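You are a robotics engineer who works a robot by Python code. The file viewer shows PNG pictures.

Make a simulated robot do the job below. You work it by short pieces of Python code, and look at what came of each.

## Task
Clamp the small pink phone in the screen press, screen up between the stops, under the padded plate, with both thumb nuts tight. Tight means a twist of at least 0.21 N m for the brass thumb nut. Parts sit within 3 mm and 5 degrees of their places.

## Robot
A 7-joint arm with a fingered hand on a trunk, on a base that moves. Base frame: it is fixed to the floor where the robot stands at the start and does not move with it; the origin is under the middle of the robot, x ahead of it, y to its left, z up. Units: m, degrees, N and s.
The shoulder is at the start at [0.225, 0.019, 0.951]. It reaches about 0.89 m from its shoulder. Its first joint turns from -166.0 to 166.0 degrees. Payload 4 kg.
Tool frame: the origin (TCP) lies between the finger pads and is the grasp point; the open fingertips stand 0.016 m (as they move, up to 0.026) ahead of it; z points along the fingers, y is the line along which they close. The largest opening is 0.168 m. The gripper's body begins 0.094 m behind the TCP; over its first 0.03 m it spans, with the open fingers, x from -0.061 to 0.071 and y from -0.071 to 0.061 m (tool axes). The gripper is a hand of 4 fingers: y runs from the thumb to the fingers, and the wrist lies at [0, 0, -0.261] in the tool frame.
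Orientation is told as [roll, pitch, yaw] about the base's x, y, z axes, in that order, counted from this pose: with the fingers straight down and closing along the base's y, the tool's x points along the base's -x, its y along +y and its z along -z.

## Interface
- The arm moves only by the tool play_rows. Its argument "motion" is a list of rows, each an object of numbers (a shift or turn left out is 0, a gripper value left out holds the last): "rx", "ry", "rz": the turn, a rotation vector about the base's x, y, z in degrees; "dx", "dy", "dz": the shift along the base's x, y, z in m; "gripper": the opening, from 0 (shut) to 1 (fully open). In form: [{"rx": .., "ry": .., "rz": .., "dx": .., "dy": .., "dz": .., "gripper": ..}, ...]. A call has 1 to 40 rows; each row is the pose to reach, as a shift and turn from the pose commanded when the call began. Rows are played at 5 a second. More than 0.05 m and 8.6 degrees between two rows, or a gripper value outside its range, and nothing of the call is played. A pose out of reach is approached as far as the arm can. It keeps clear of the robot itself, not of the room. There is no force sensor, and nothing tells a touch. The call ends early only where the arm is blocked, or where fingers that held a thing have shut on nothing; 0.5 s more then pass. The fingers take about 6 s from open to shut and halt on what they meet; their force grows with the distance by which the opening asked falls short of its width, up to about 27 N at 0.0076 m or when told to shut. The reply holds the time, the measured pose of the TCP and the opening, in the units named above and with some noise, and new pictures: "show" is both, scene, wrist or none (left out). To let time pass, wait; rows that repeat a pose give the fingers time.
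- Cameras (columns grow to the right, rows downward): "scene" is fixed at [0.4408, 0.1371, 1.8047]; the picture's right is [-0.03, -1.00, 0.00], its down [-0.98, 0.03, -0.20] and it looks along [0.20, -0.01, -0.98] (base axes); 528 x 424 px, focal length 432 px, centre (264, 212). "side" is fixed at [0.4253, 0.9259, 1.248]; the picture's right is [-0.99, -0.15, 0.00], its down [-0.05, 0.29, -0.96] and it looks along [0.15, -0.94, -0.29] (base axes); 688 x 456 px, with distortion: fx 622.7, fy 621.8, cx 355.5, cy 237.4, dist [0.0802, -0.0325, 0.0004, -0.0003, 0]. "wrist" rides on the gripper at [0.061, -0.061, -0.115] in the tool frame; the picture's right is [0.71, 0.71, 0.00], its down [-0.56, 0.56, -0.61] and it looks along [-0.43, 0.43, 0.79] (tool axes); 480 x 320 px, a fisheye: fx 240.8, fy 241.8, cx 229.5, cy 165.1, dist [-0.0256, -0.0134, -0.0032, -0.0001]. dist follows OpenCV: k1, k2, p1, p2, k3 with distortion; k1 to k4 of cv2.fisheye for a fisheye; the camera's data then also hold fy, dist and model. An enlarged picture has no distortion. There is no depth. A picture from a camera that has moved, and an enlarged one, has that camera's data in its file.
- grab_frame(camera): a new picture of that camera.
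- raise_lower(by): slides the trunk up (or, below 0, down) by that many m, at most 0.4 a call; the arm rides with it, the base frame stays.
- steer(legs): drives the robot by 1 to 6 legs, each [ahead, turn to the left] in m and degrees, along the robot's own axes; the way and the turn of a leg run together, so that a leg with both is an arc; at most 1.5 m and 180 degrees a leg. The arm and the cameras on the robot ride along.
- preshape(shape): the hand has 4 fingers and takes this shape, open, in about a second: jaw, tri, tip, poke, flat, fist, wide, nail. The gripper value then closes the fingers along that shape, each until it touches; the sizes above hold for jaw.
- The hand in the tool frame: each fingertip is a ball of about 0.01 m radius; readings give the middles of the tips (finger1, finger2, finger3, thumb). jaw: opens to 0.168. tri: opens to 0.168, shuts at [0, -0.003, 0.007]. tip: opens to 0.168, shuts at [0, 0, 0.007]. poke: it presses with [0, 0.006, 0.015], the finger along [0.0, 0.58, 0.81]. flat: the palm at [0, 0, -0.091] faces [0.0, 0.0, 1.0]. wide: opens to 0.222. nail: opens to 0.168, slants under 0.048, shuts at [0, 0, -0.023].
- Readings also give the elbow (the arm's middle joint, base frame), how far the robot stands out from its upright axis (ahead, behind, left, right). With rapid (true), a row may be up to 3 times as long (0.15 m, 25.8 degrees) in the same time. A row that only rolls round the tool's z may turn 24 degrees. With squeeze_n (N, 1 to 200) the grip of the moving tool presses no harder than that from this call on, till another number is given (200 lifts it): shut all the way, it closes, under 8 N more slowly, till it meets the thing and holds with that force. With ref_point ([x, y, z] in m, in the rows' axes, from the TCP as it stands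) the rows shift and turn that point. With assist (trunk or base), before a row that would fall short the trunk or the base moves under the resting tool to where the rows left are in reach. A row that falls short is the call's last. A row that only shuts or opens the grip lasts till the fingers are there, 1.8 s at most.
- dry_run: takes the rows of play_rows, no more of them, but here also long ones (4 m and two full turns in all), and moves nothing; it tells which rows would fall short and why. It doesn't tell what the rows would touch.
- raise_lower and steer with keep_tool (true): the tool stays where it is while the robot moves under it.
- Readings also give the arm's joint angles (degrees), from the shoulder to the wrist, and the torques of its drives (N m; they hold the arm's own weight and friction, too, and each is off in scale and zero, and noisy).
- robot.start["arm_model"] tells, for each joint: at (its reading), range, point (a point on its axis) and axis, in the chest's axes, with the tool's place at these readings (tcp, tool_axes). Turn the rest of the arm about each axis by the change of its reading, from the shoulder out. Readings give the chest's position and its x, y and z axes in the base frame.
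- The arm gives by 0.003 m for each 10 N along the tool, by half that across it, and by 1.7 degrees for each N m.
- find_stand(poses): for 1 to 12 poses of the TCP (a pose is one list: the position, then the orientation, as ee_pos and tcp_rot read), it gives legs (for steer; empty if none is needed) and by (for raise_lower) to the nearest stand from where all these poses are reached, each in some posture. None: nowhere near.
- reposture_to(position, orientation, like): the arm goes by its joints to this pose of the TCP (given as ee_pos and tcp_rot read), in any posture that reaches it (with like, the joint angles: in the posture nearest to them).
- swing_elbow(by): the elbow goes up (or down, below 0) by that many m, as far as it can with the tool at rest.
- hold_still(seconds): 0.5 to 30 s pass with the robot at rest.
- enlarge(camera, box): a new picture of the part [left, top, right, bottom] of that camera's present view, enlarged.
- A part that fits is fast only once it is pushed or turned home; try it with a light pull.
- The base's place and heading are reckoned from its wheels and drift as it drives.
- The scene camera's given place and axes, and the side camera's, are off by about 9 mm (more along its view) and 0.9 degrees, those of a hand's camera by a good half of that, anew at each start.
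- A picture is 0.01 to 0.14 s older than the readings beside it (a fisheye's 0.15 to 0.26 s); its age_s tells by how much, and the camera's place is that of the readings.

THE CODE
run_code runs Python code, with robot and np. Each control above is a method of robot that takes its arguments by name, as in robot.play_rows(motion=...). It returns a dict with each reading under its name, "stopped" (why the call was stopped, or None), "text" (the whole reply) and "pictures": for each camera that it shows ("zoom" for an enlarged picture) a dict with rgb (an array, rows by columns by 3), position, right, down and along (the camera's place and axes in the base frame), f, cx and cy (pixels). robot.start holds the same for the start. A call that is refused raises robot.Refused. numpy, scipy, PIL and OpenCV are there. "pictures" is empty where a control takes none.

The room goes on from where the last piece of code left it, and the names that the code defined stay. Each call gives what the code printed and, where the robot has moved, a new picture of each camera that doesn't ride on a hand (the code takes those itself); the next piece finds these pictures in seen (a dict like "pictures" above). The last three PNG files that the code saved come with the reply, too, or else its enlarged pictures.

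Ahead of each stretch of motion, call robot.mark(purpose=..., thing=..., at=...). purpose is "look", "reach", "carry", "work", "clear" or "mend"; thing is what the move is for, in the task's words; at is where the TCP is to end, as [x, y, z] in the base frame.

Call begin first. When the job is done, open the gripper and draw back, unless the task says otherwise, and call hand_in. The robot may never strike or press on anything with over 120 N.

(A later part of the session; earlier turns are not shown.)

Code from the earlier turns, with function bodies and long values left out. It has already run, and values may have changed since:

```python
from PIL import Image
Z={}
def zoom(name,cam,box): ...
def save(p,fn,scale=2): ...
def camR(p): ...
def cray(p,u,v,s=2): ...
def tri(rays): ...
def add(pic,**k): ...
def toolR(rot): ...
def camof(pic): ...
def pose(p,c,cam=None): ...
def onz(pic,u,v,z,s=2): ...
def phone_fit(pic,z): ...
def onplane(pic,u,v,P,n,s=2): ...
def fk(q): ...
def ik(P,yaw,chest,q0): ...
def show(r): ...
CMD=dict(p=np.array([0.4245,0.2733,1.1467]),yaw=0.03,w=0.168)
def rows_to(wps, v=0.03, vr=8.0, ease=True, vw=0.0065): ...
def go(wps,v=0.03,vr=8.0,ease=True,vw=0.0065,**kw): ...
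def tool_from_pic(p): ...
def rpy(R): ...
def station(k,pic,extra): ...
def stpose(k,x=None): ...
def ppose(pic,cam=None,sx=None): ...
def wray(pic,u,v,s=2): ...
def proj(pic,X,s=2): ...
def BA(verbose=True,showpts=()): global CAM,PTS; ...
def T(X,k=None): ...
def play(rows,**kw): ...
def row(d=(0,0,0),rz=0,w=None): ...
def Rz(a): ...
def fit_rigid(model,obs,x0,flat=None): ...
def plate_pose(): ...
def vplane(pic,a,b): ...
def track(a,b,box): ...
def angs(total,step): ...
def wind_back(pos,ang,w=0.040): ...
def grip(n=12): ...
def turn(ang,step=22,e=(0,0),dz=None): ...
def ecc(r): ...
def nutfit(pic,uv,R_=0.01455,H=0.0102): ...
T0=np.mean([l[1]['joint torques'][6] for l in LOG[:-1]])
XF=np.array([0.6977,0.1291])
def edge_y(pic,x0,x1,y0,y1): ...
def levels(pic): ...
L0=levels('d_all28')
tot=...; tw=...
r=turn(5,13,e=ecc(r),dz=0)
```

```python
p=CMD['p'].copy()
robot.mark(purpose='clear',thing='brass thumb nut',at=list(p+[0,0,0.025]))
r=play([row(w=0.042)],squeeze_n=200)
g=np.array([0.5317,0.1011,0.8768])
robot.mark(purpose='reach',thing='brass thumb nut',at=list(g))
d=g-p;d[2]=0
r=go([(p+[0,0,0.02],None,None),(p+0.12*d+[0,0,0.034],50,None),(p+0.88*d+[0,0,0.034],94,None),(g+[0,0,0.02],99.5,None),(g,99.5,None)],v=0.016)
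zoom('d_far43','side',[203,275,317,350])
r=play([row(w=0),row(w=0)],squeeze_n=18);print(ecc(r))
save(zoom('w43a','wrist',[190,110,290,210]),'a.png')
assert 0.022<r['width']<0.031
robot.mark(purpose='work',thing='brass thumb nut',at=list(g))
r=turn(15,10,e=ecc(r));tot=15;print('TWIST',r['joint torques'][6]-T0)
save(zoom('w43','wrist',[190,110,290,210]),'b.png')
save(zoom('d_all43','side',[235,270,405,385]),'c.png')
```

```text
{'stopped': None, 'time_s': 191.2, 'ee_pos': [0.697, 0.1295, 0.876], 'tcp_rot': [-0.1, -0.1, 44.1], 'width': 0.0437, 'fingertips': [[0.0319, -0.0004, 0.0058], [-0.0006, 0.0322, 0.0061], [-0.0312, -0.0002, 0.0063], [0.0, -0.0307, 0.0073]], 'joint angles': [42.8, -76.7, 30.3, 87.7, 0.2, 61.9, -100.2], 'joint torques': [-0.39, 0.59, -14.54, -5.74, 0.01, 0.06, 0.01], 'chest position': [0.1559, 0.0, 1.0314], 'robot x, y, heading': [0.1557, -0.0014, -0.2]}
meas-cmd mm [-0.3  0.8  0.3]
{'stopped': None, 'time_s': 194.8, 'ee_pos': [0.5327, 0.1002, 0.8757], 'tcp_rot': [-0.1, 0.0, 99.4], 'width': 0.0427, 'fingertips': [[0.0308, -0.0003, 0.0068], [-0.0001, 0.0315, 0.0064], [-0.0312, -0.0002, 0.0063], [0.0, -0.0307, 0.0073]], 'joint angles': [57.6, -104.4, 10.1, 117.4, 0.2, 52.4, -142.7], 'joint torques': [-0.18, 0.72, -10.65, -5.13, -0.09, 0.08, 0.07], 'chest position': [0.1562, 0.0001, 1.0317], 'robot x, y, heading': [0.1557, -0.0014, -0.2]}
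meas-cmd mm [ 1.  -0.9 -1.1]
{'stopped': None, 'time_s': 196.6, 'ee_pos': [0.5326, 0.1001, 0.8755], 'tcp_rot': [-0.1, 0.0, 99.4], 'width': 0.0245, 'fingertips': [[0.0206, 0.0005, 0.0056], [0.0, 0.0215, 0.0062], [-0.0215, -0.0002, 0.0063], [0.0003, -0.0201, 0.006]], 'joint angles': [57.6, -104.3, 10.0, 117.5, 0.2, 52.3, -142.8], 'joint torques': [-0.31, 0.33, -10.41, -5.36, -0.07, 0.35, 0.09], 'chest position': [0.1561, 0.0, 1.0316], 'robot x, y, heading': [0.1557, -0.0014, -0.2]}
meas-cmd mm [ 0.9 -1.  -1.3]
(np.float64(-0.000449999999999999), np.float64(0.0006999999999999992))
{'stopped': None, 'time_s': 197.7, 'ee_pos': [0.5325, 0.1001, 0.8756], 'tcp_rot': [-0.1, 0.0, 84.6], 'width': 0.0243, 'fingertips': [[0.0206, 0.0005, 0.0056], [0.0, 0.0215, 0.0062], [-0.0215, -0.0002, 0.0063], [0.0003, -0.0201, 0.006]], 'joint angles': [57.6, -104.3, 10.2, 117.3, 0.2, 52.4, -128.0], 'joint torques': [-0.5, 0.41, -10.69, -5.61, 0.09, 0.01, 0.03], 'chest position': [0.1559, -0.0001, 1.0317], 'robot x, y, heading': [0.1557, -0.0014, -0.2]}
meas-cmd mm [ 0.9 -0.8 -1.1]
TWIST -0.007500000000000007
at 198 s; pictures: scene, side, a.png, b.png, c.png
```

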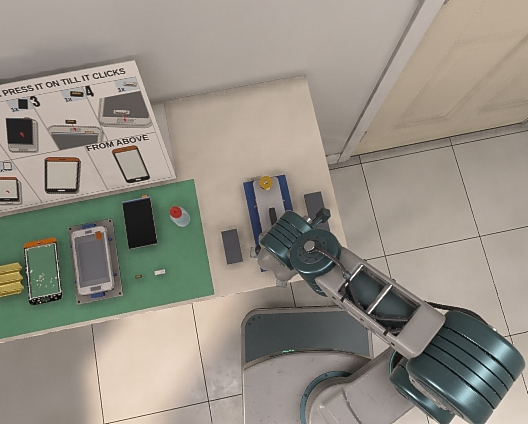

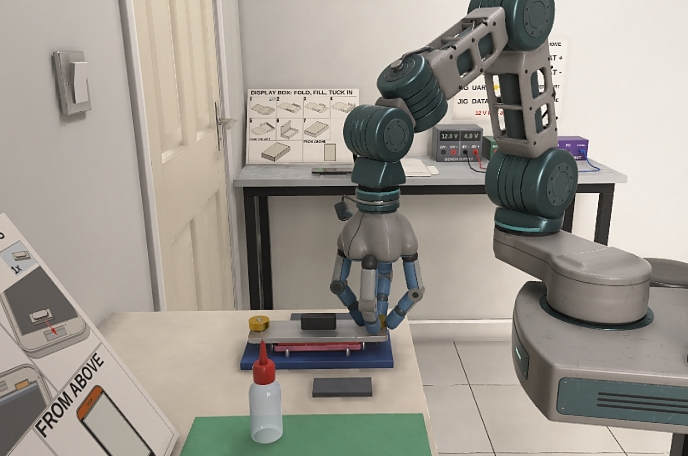

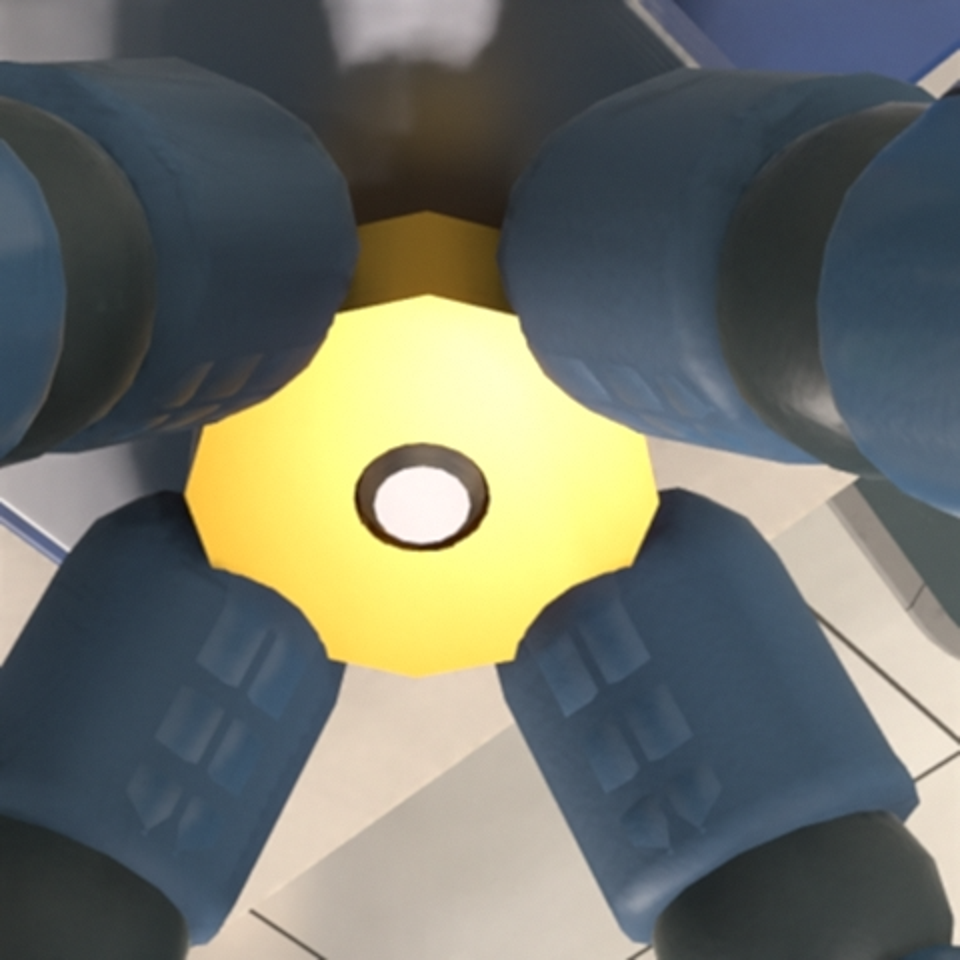

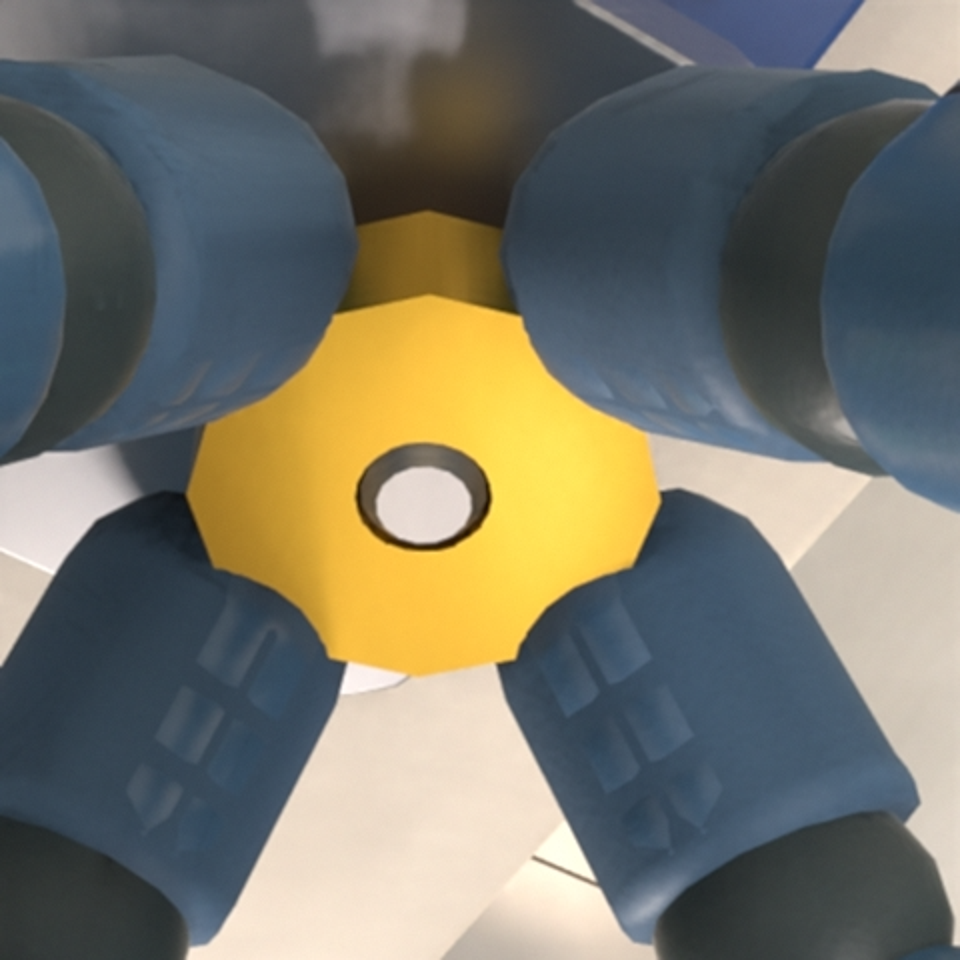

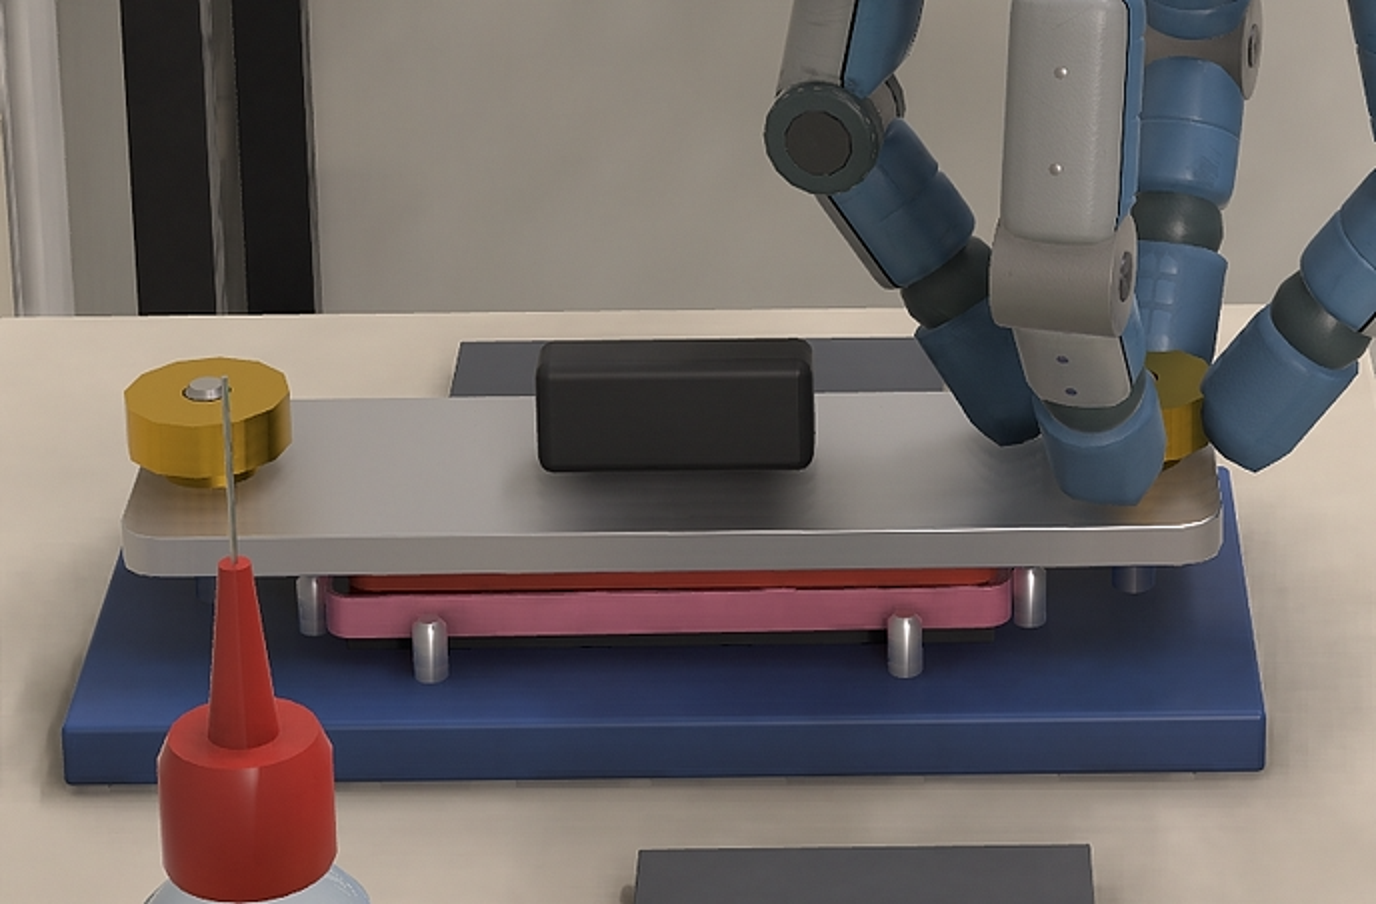

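```python
tw=0
while r['joint angles'][6]<150:
    a=35 if (tot<170 and tw<0.09) else 14
    r=turn(a,18,e=ecc(r),dz=-0.0008*a/360);tot+=a
    tw=r['joint torques'][6]-T0;print('TWIST',tot,round(tw,3))
    if tw>0.16: break
save(zoom('w44','wrist',[190,110,290,210]),'b.png')
save(zoom('d_hand44','side',[320,275,434,350]),'c.png')
```

```text
{'stopped': None, 'time_s': 199.3, 'ee_pos': [0.5316, 0.1001, 0.8763], 'tcp_rot': [-0.3, 0.0, 49.6], 'width': 0.0245, 'fingertips': [[0.0206, 0.0005, 0.0056], [0.0, 0.0215, 0.0062], [-0.0215, -0.0002, 0.0063], [0.0003, -0.0201, 0.006]], 'joint angles': [57.8, -104.7, 10.2, 117.2, 0.3, 52.5, -92.9], 'joint torques': [-0.82, 0.6, -12.5, -6.91, 0.08, 0.2, 0.06], 'chest position': [0.1561, 0.0, 1.0316], 'robot x, y, heading': [0.1557, -0.0014, -0.2]}
meas-cmd mm [ 0.4 -0.5 -0.4]
TWIST 50 0.022
{'stopped': None, 'time_s': 200.4, 'ee_pos': [0.5312, 0.1004, 0.8762], 'tcp_rot': [-0.2, -0.1, 14.7], 'width': 0.0248, 'fingertips': [[0.0206, 0.0005, 0.0056], [0.0, 0.0215, 0.0062], [-0.0215, -0.0002, 0.0063], [0.0003, -0.0201, 0.006]], 'joint angles': [61.4, -107.9, 12.2, 114.5, 0.3, 53.3, -58.5], 'joint torques': [-0.71, 0.97, -11.69, -6.43, -0.01, 0.24, 0.07], 'chest position': [0.1561, 0.0, 1.0313], 'robot x, y, heading': [0.1557, -0.0014, -0.2]}
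meas-cmd mm [ 0.5 -0.2 -0.4]
TWIST 85 0.032
{'stopped': None, 'time_s': 201.6, 'ee_pos': [0.5306, 0.102, 0.8763], 'tcp_rot': [0.1, -0.2, -20.7], 'width': 0.0238, 'fingertips': [[0.0206, 0.0005, 0.0056], [0.0, 0.0215, 0.0062], [-0.0215, -0.0002, 0.0063], [0.0003, -0.0201, 0.006]], 'joint angles': [62.2, -108.6, 12.4, 114.3, 0.2, 53.1, -23.1], 'joint torques': [-0.74, -0.9, -11.6, -5.18, -0.78, 0.6, 0.18], 'chest position': [0.1563, -0.0001, 1.0313], 'robot x, y, heading': [0.1557, -0.0014, -0.2]}
meas-cmd mm [ 0.3  1.1 -0.2]
TWIST 120 0.142
{'stopped': None, 'time_s': 202.5, 'ee_pos': [0.5306, 0.1022, 0.8764], 'tcp_rot': [0.0, -0.3, -34.4], 'width': 0.0245, 'fingertips': [[0.0206, 0.0005, 0.0056], [0.0, 0.0215, 0.0062], [-0.0215, -0.0002, 0.0063], [0.0003, -0.0201, 0.006]], 'joint angles': [62.3, -108.9, 12.5, 114.1, 0.5, 53.3, -9.5], 'joint torques': [-0.56, -0.16, -12.51, -6.06, -0.69, 0.58, 0.13], 'chest position': [0.1564, 0.0, 1.0313], 'robot x, y, heading': [0.1557, -0.0014, -0.2]}
meas-cmd mm [ 0.4  1.1 -0.1]
TWIST 134 0.092
{'stopped': None, 'time_s': 203.4, 'ee_pos': [0.5307, 0.1024, 0.8763], 'tcp_rot': [0.0, -0.4, -48.3], 'width': 0.0245, 'fingertips': [[0.0206, 0.0005, 0.0056], [0.0, 0.0215, 0.0062], [-0.0215, -0.0002, 0.0063], [0.0003, -0.0201, 0.006]], 'joint angles': [65.3, -111.5, 14.1, 111.7, 0.7, 54.2, 4.1], 'joint torques': [-0.3, -0.3, -13.24, -5.87, -0.52, 0.57, 0.12], 'chest position': [0.1568, 0.001, 1.0287], 'robot x, y, heading': [0.1557, -0.0014, -0.2]}
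meas-cmd mm [ 0.6  1.1 -0.2]
TWIST 148 0.082
{'stopped': None, 'time_s': 204.5, 'ee_pos': [0.5308, 0.1054, 0.8759], 'tcp_rot': [0.3, -0.1, -82.5], 'width': 0.0246, 'fingertips': [[0.0184, -0.001, 0.0054], [-0.0004, 0.0219, 0.0062], [-0.0246, 0.0008, 0.0065], [0.0003, -0.0201, 0.006]], 'joint angles': [66.1, -112.2, 14.7, 110.9, 0.3, 54.3, 38.5], 'joint torques': [1.81, 1.72, -11.97, -4.56, 0.77, 1.43, 0.53], 'chest position': [0.1565, 0.0014, 1.0287], 'robot x, y, heading': [0.1557, -0.0014, -0.1]}
meas-cmd mm [ 0.6  3.6 -0.5]
TWIST 183 0.493
at 204 s; pictures: scene, side, b.png, c.png
```

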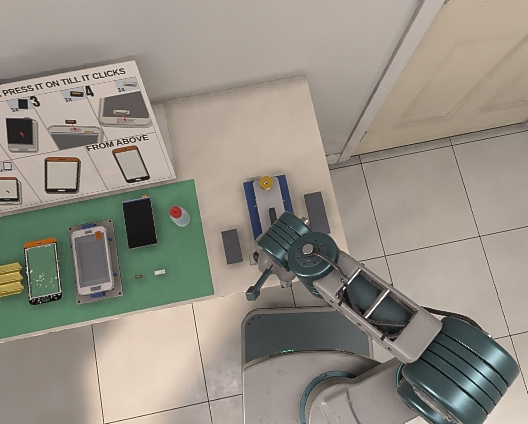

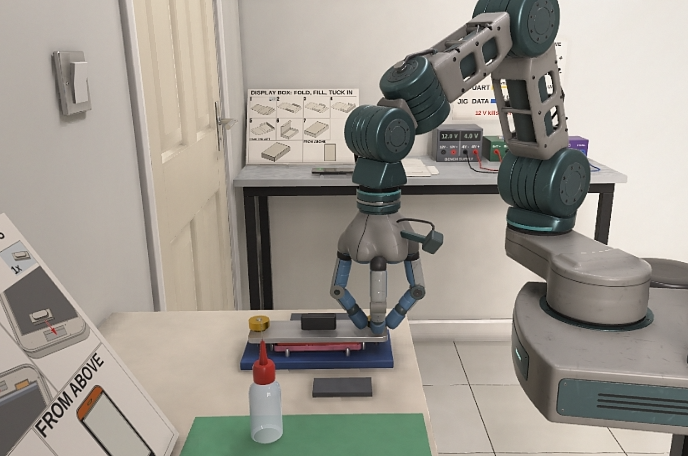

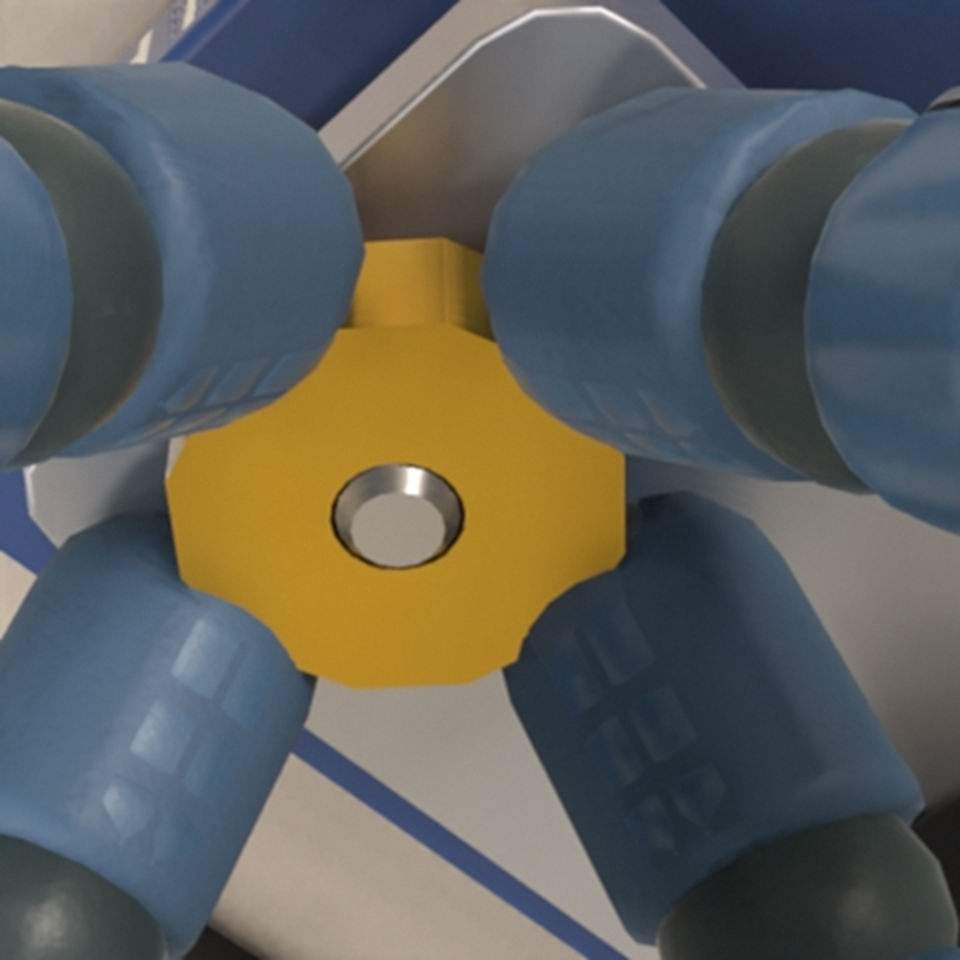

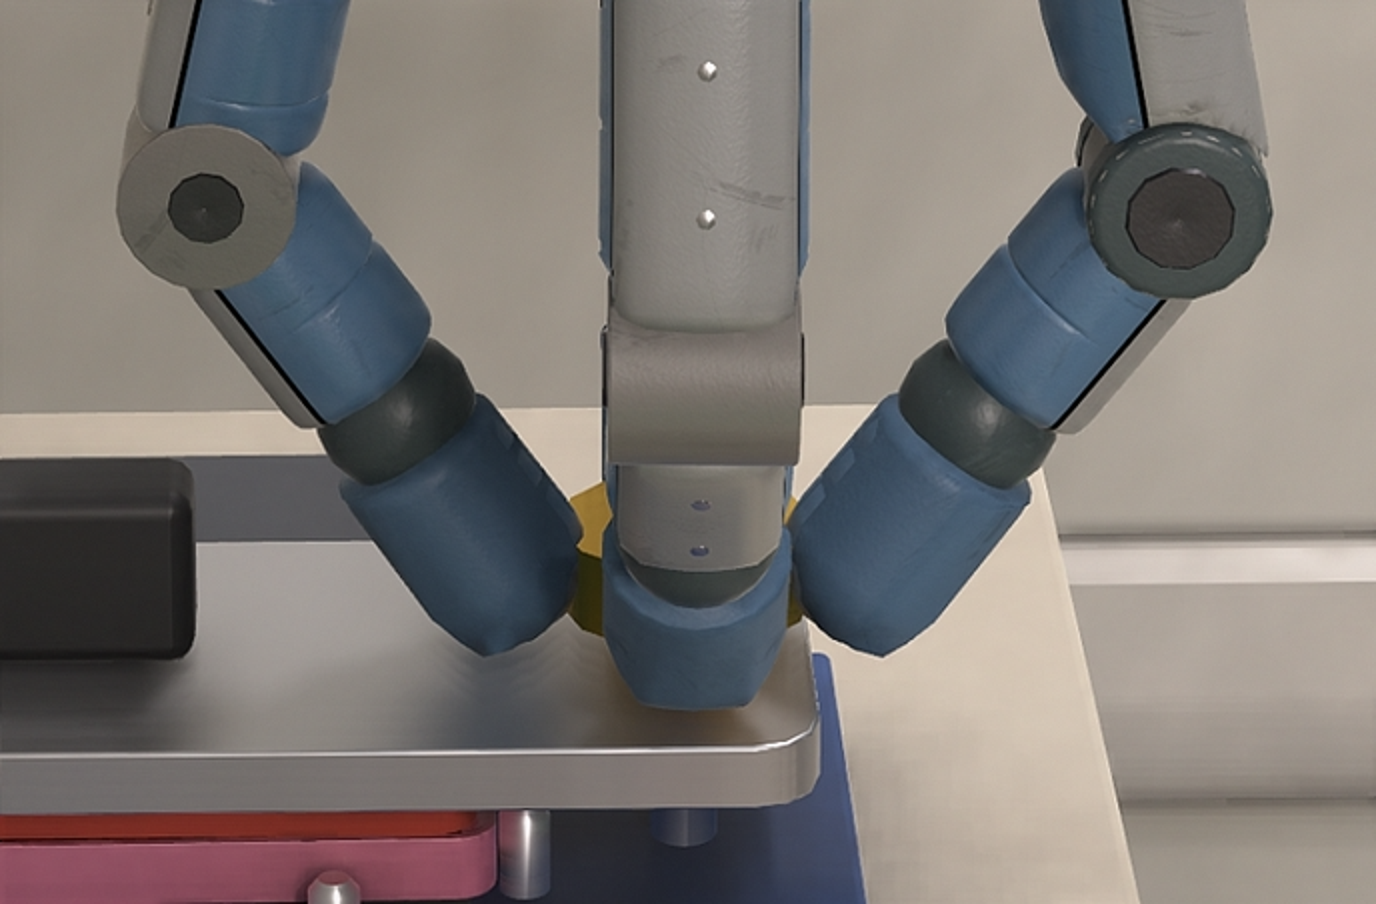

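```python
p=CMD['p'].copy();print(CMD)
robot.mark(purpose='clear',thing='brass thumb nut',at=list(p+[0,0,0.034]))
r=play([row(w=0.044),row((0,0,0.006)),row((0,0,0.018)),row((0,0,0.029)),row((0,0,0.034))],squeeze_n=200)
save(zoom('d_all45','side',[235,270,405,385]),'a.png');print((levels('d_all43')-L0).round(2),(levels('d_all45')-L0).round(2))
zoom('d_far45','side',[203,275,317,350])
Image.fromarray(np.hstack([Z[k]['rgb'][220:420,240:440] for k in('d_hand42','d_far43','d_far45')])).resize((1500,500),Image.BICUBIC).save('b.png')
save(zoom('w45','wrist',[150,50,330,230]),'c.png')
```

```text
{'p': array([0.5302, 0.1018, 0.8764]), 'yaw': np.float64(-83.5), 'w': 0.0}
{'stopped': None, 'time_s': 207.1, 'ee_pos': [0.5307, 0.1017, 0.9099], 'tcp_rot': [0.1, 0.0, -83.2], 'width': 0.0447, 'fingertips': [[0.0307, 0.0004, 0.007], [0.0, 0.0318, 0.0073], [-0.0313, 0.0005, 0.006], [0.0001, -0.0313, 0.0062]], 'joint angles': [65.1, -111.1, 10.8, 108.7, 0.3, 60.4, 39.0], 'joint torques': [-0.45, 0.38, -10.71, -5.59, 0.0, 0.07, 0.03], 'chest position': [0.1559, -0.0001, 1.0307], 'robot x, y, heading': [0.1557, -0.0014, -0.2]}
meas-cmd mm [ 0.5 -0.1 -0.5]
[ 0.51 -0.18  0.34  0.03] [0.45 0.24 0.31 0.04]
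at 207 s; pictures: scene, side, a.png, b.png, c.png
```

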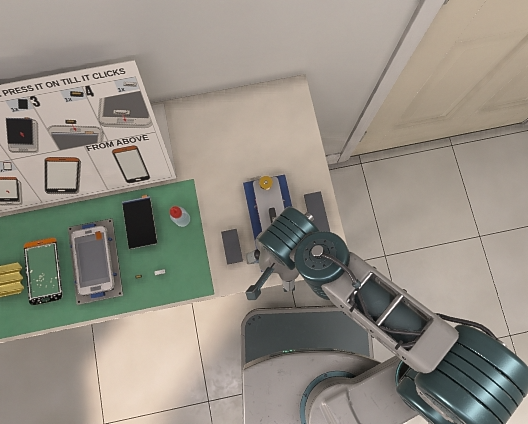

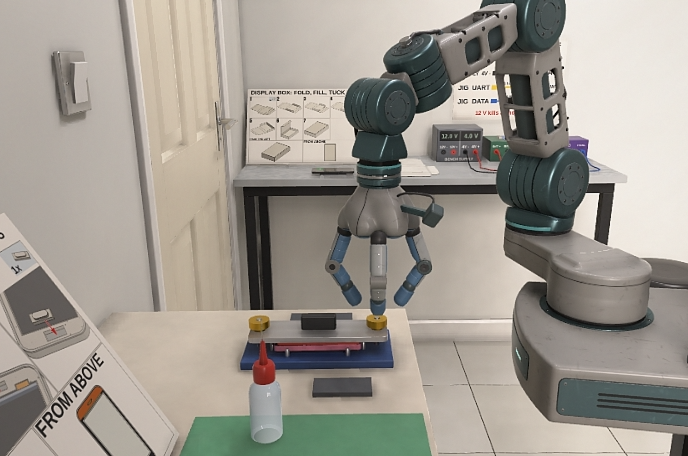

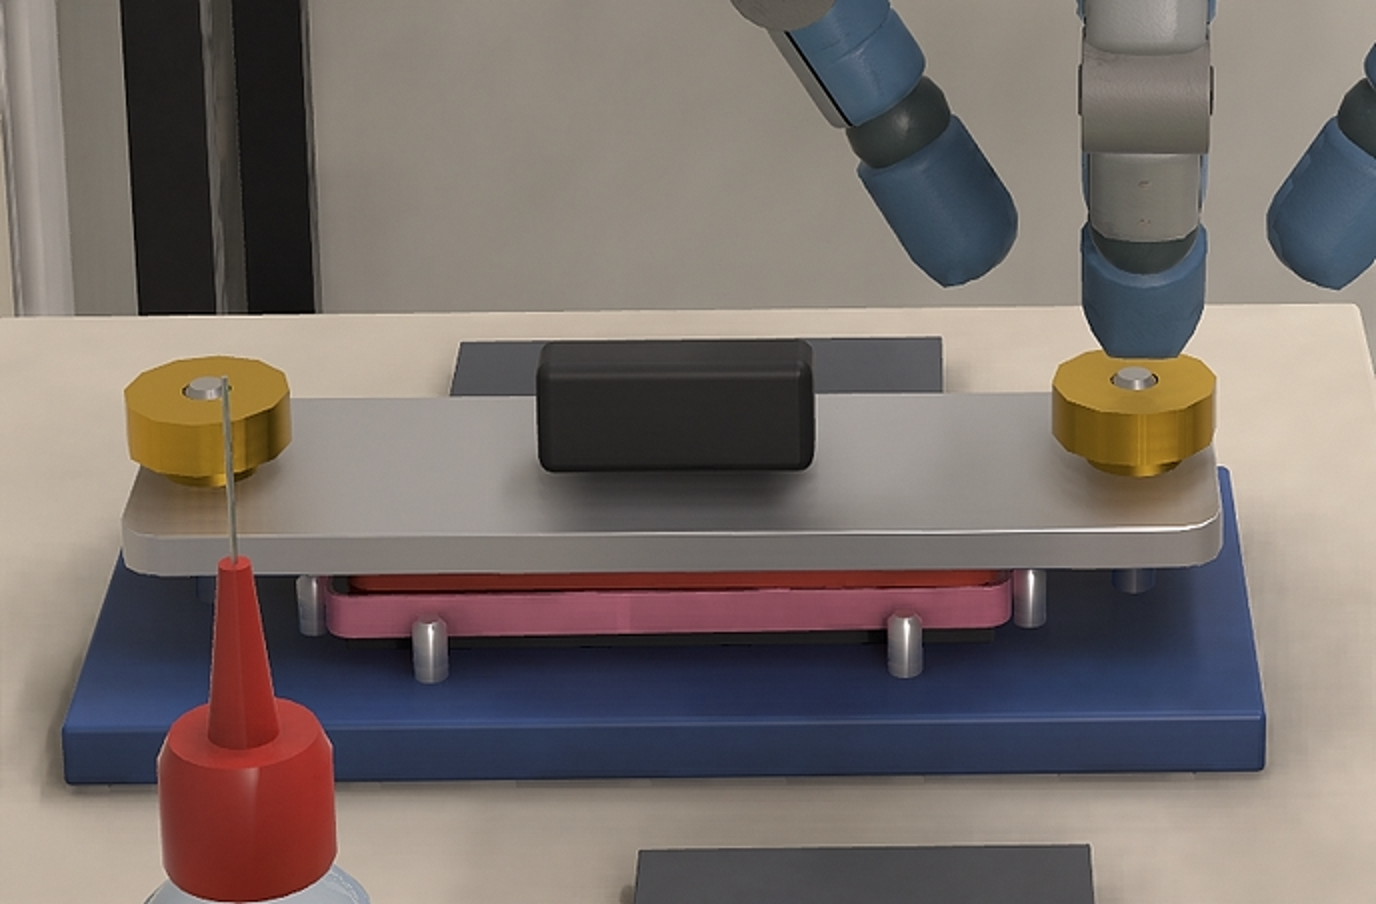

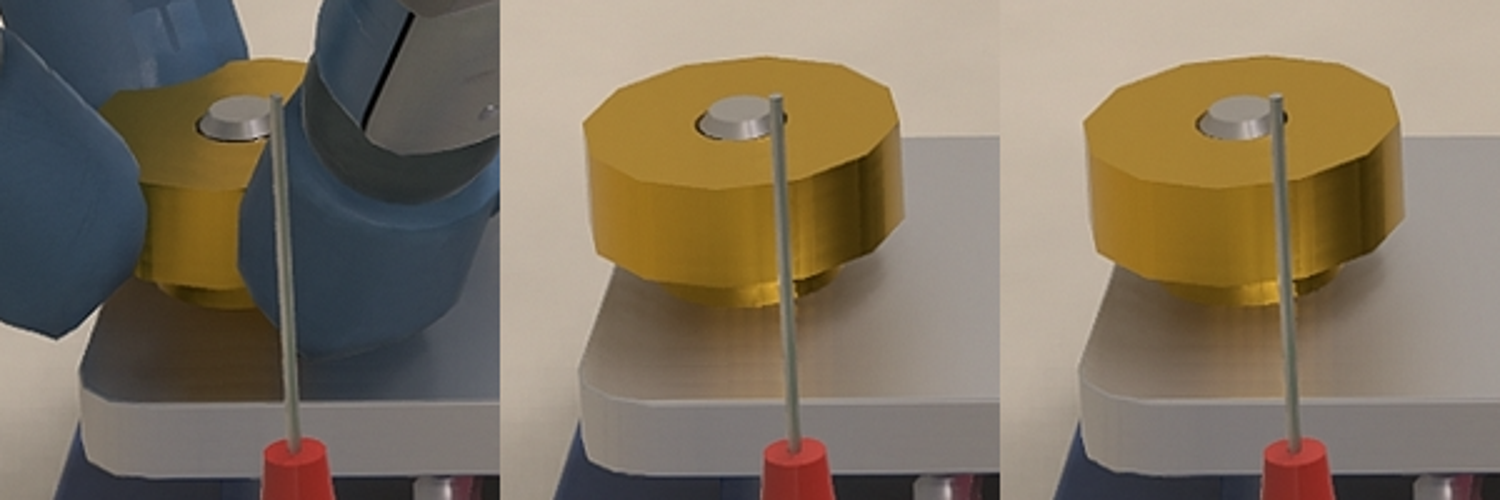

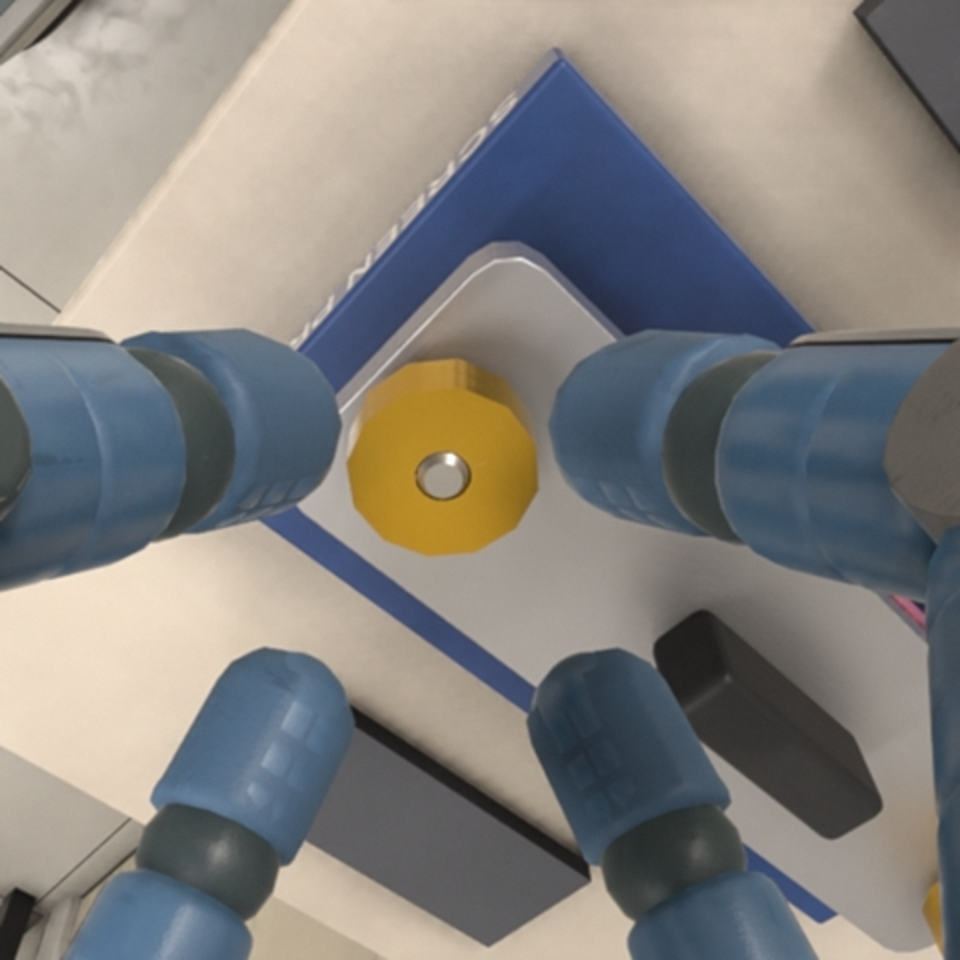

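```python
q=np.array([0.49,0.22,1.05])
robot.mark(purpose='clear',thing='screen press',at=list(q))
r=go([(CMD['p']+[-0.005,0.012,0.05],None,0.08),(q,None,0.168)],v=0.02,vw=0.0065)
save(zoom('d_end','side',[235,270,405,385]),'a.png')
save(zoom('s_end','scene',[220,172,328,272]),'b.png');print((levels('d_end')-L0).round(2))
```

```text
{'stopped': None, 'time_s': 212.0, 'ee_pos': [0.4909, 0.2205, 1.0489], 'tcp_rot': [0.1, 0.0, -83.2], 'width': 0.1671, 'fingertips': [[0.0924, 0.0002, 0.0061], [0.0, 0.0943, 0.0061], [-0.0935, 0.0001, 0.0062], [0.0006, -0.0929, 0.0066]], 'joint angles': [45.1, -111.3, 11.2, 80.1, 5.4, 88.6, 54.0], 'joint torques': [-0.65, 0.76, -11.1, -6.04, 0.11, 0.05, -0.01], 'chest position': [0.1563, -0.001, 1.0305], 'robot x, y, heading': [0.1557, -0.0014, -0.2]}
meas-cmd mm [ 0.9  0.5 -1.1]
[0.44 0.24 0.3  0.04]
at 212 s; pictures: scene, side, a.png, b.png
```

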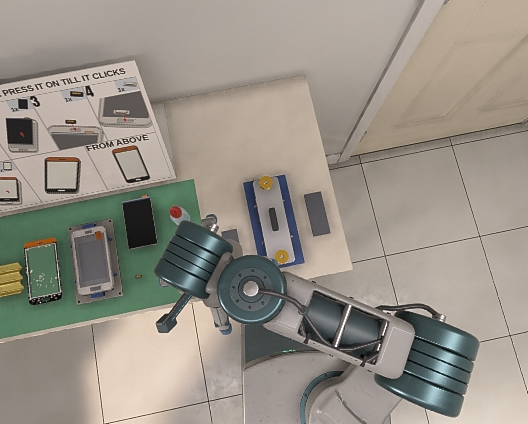

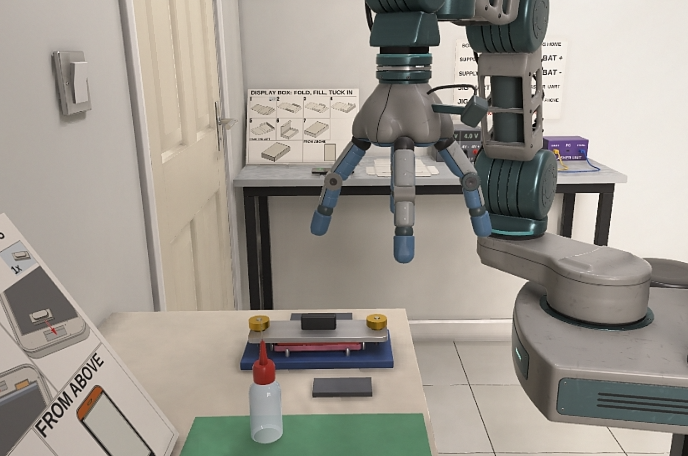

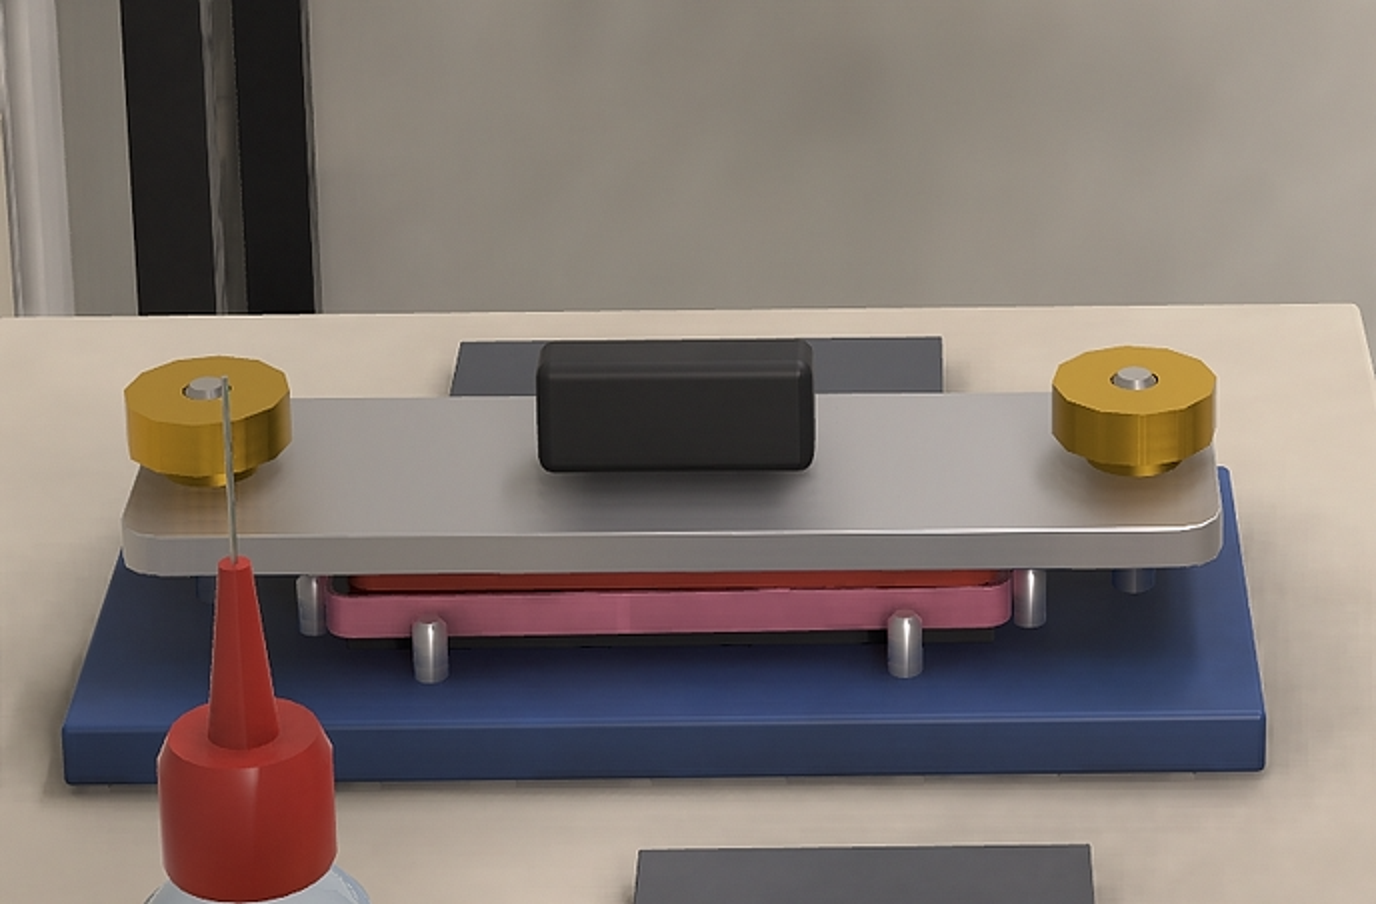

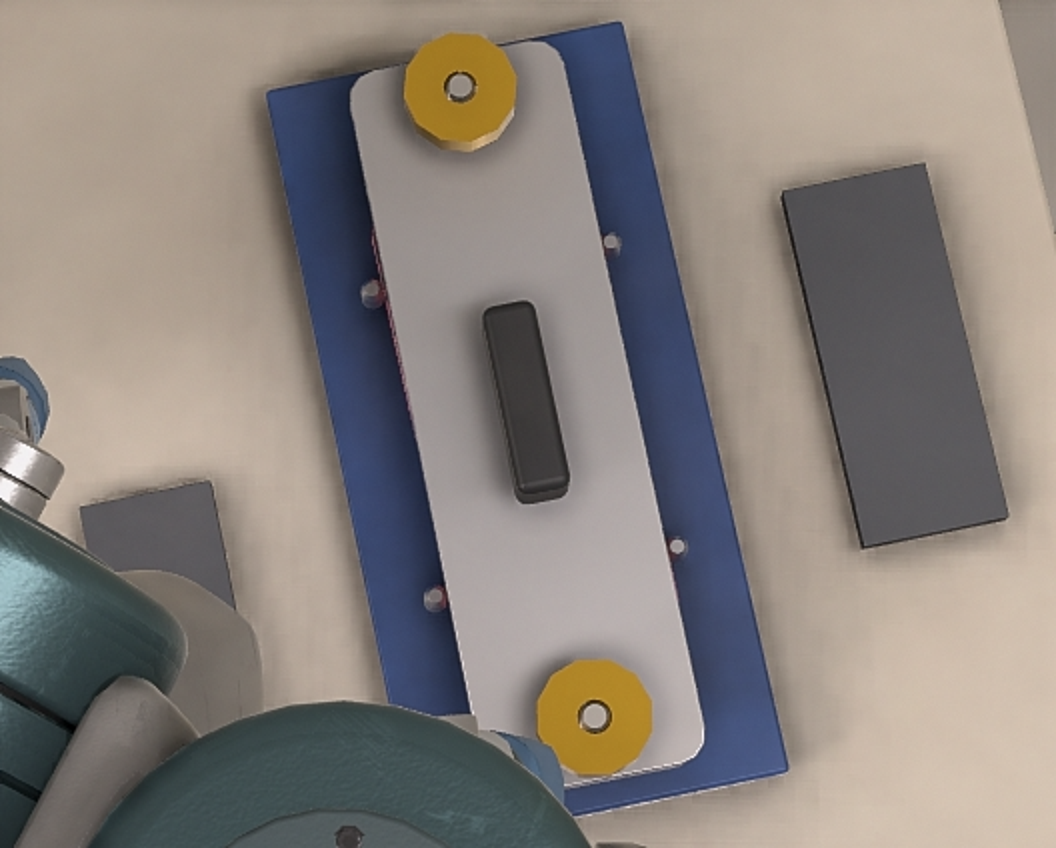

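Request:
hand_in()

```text
Handed in.
```

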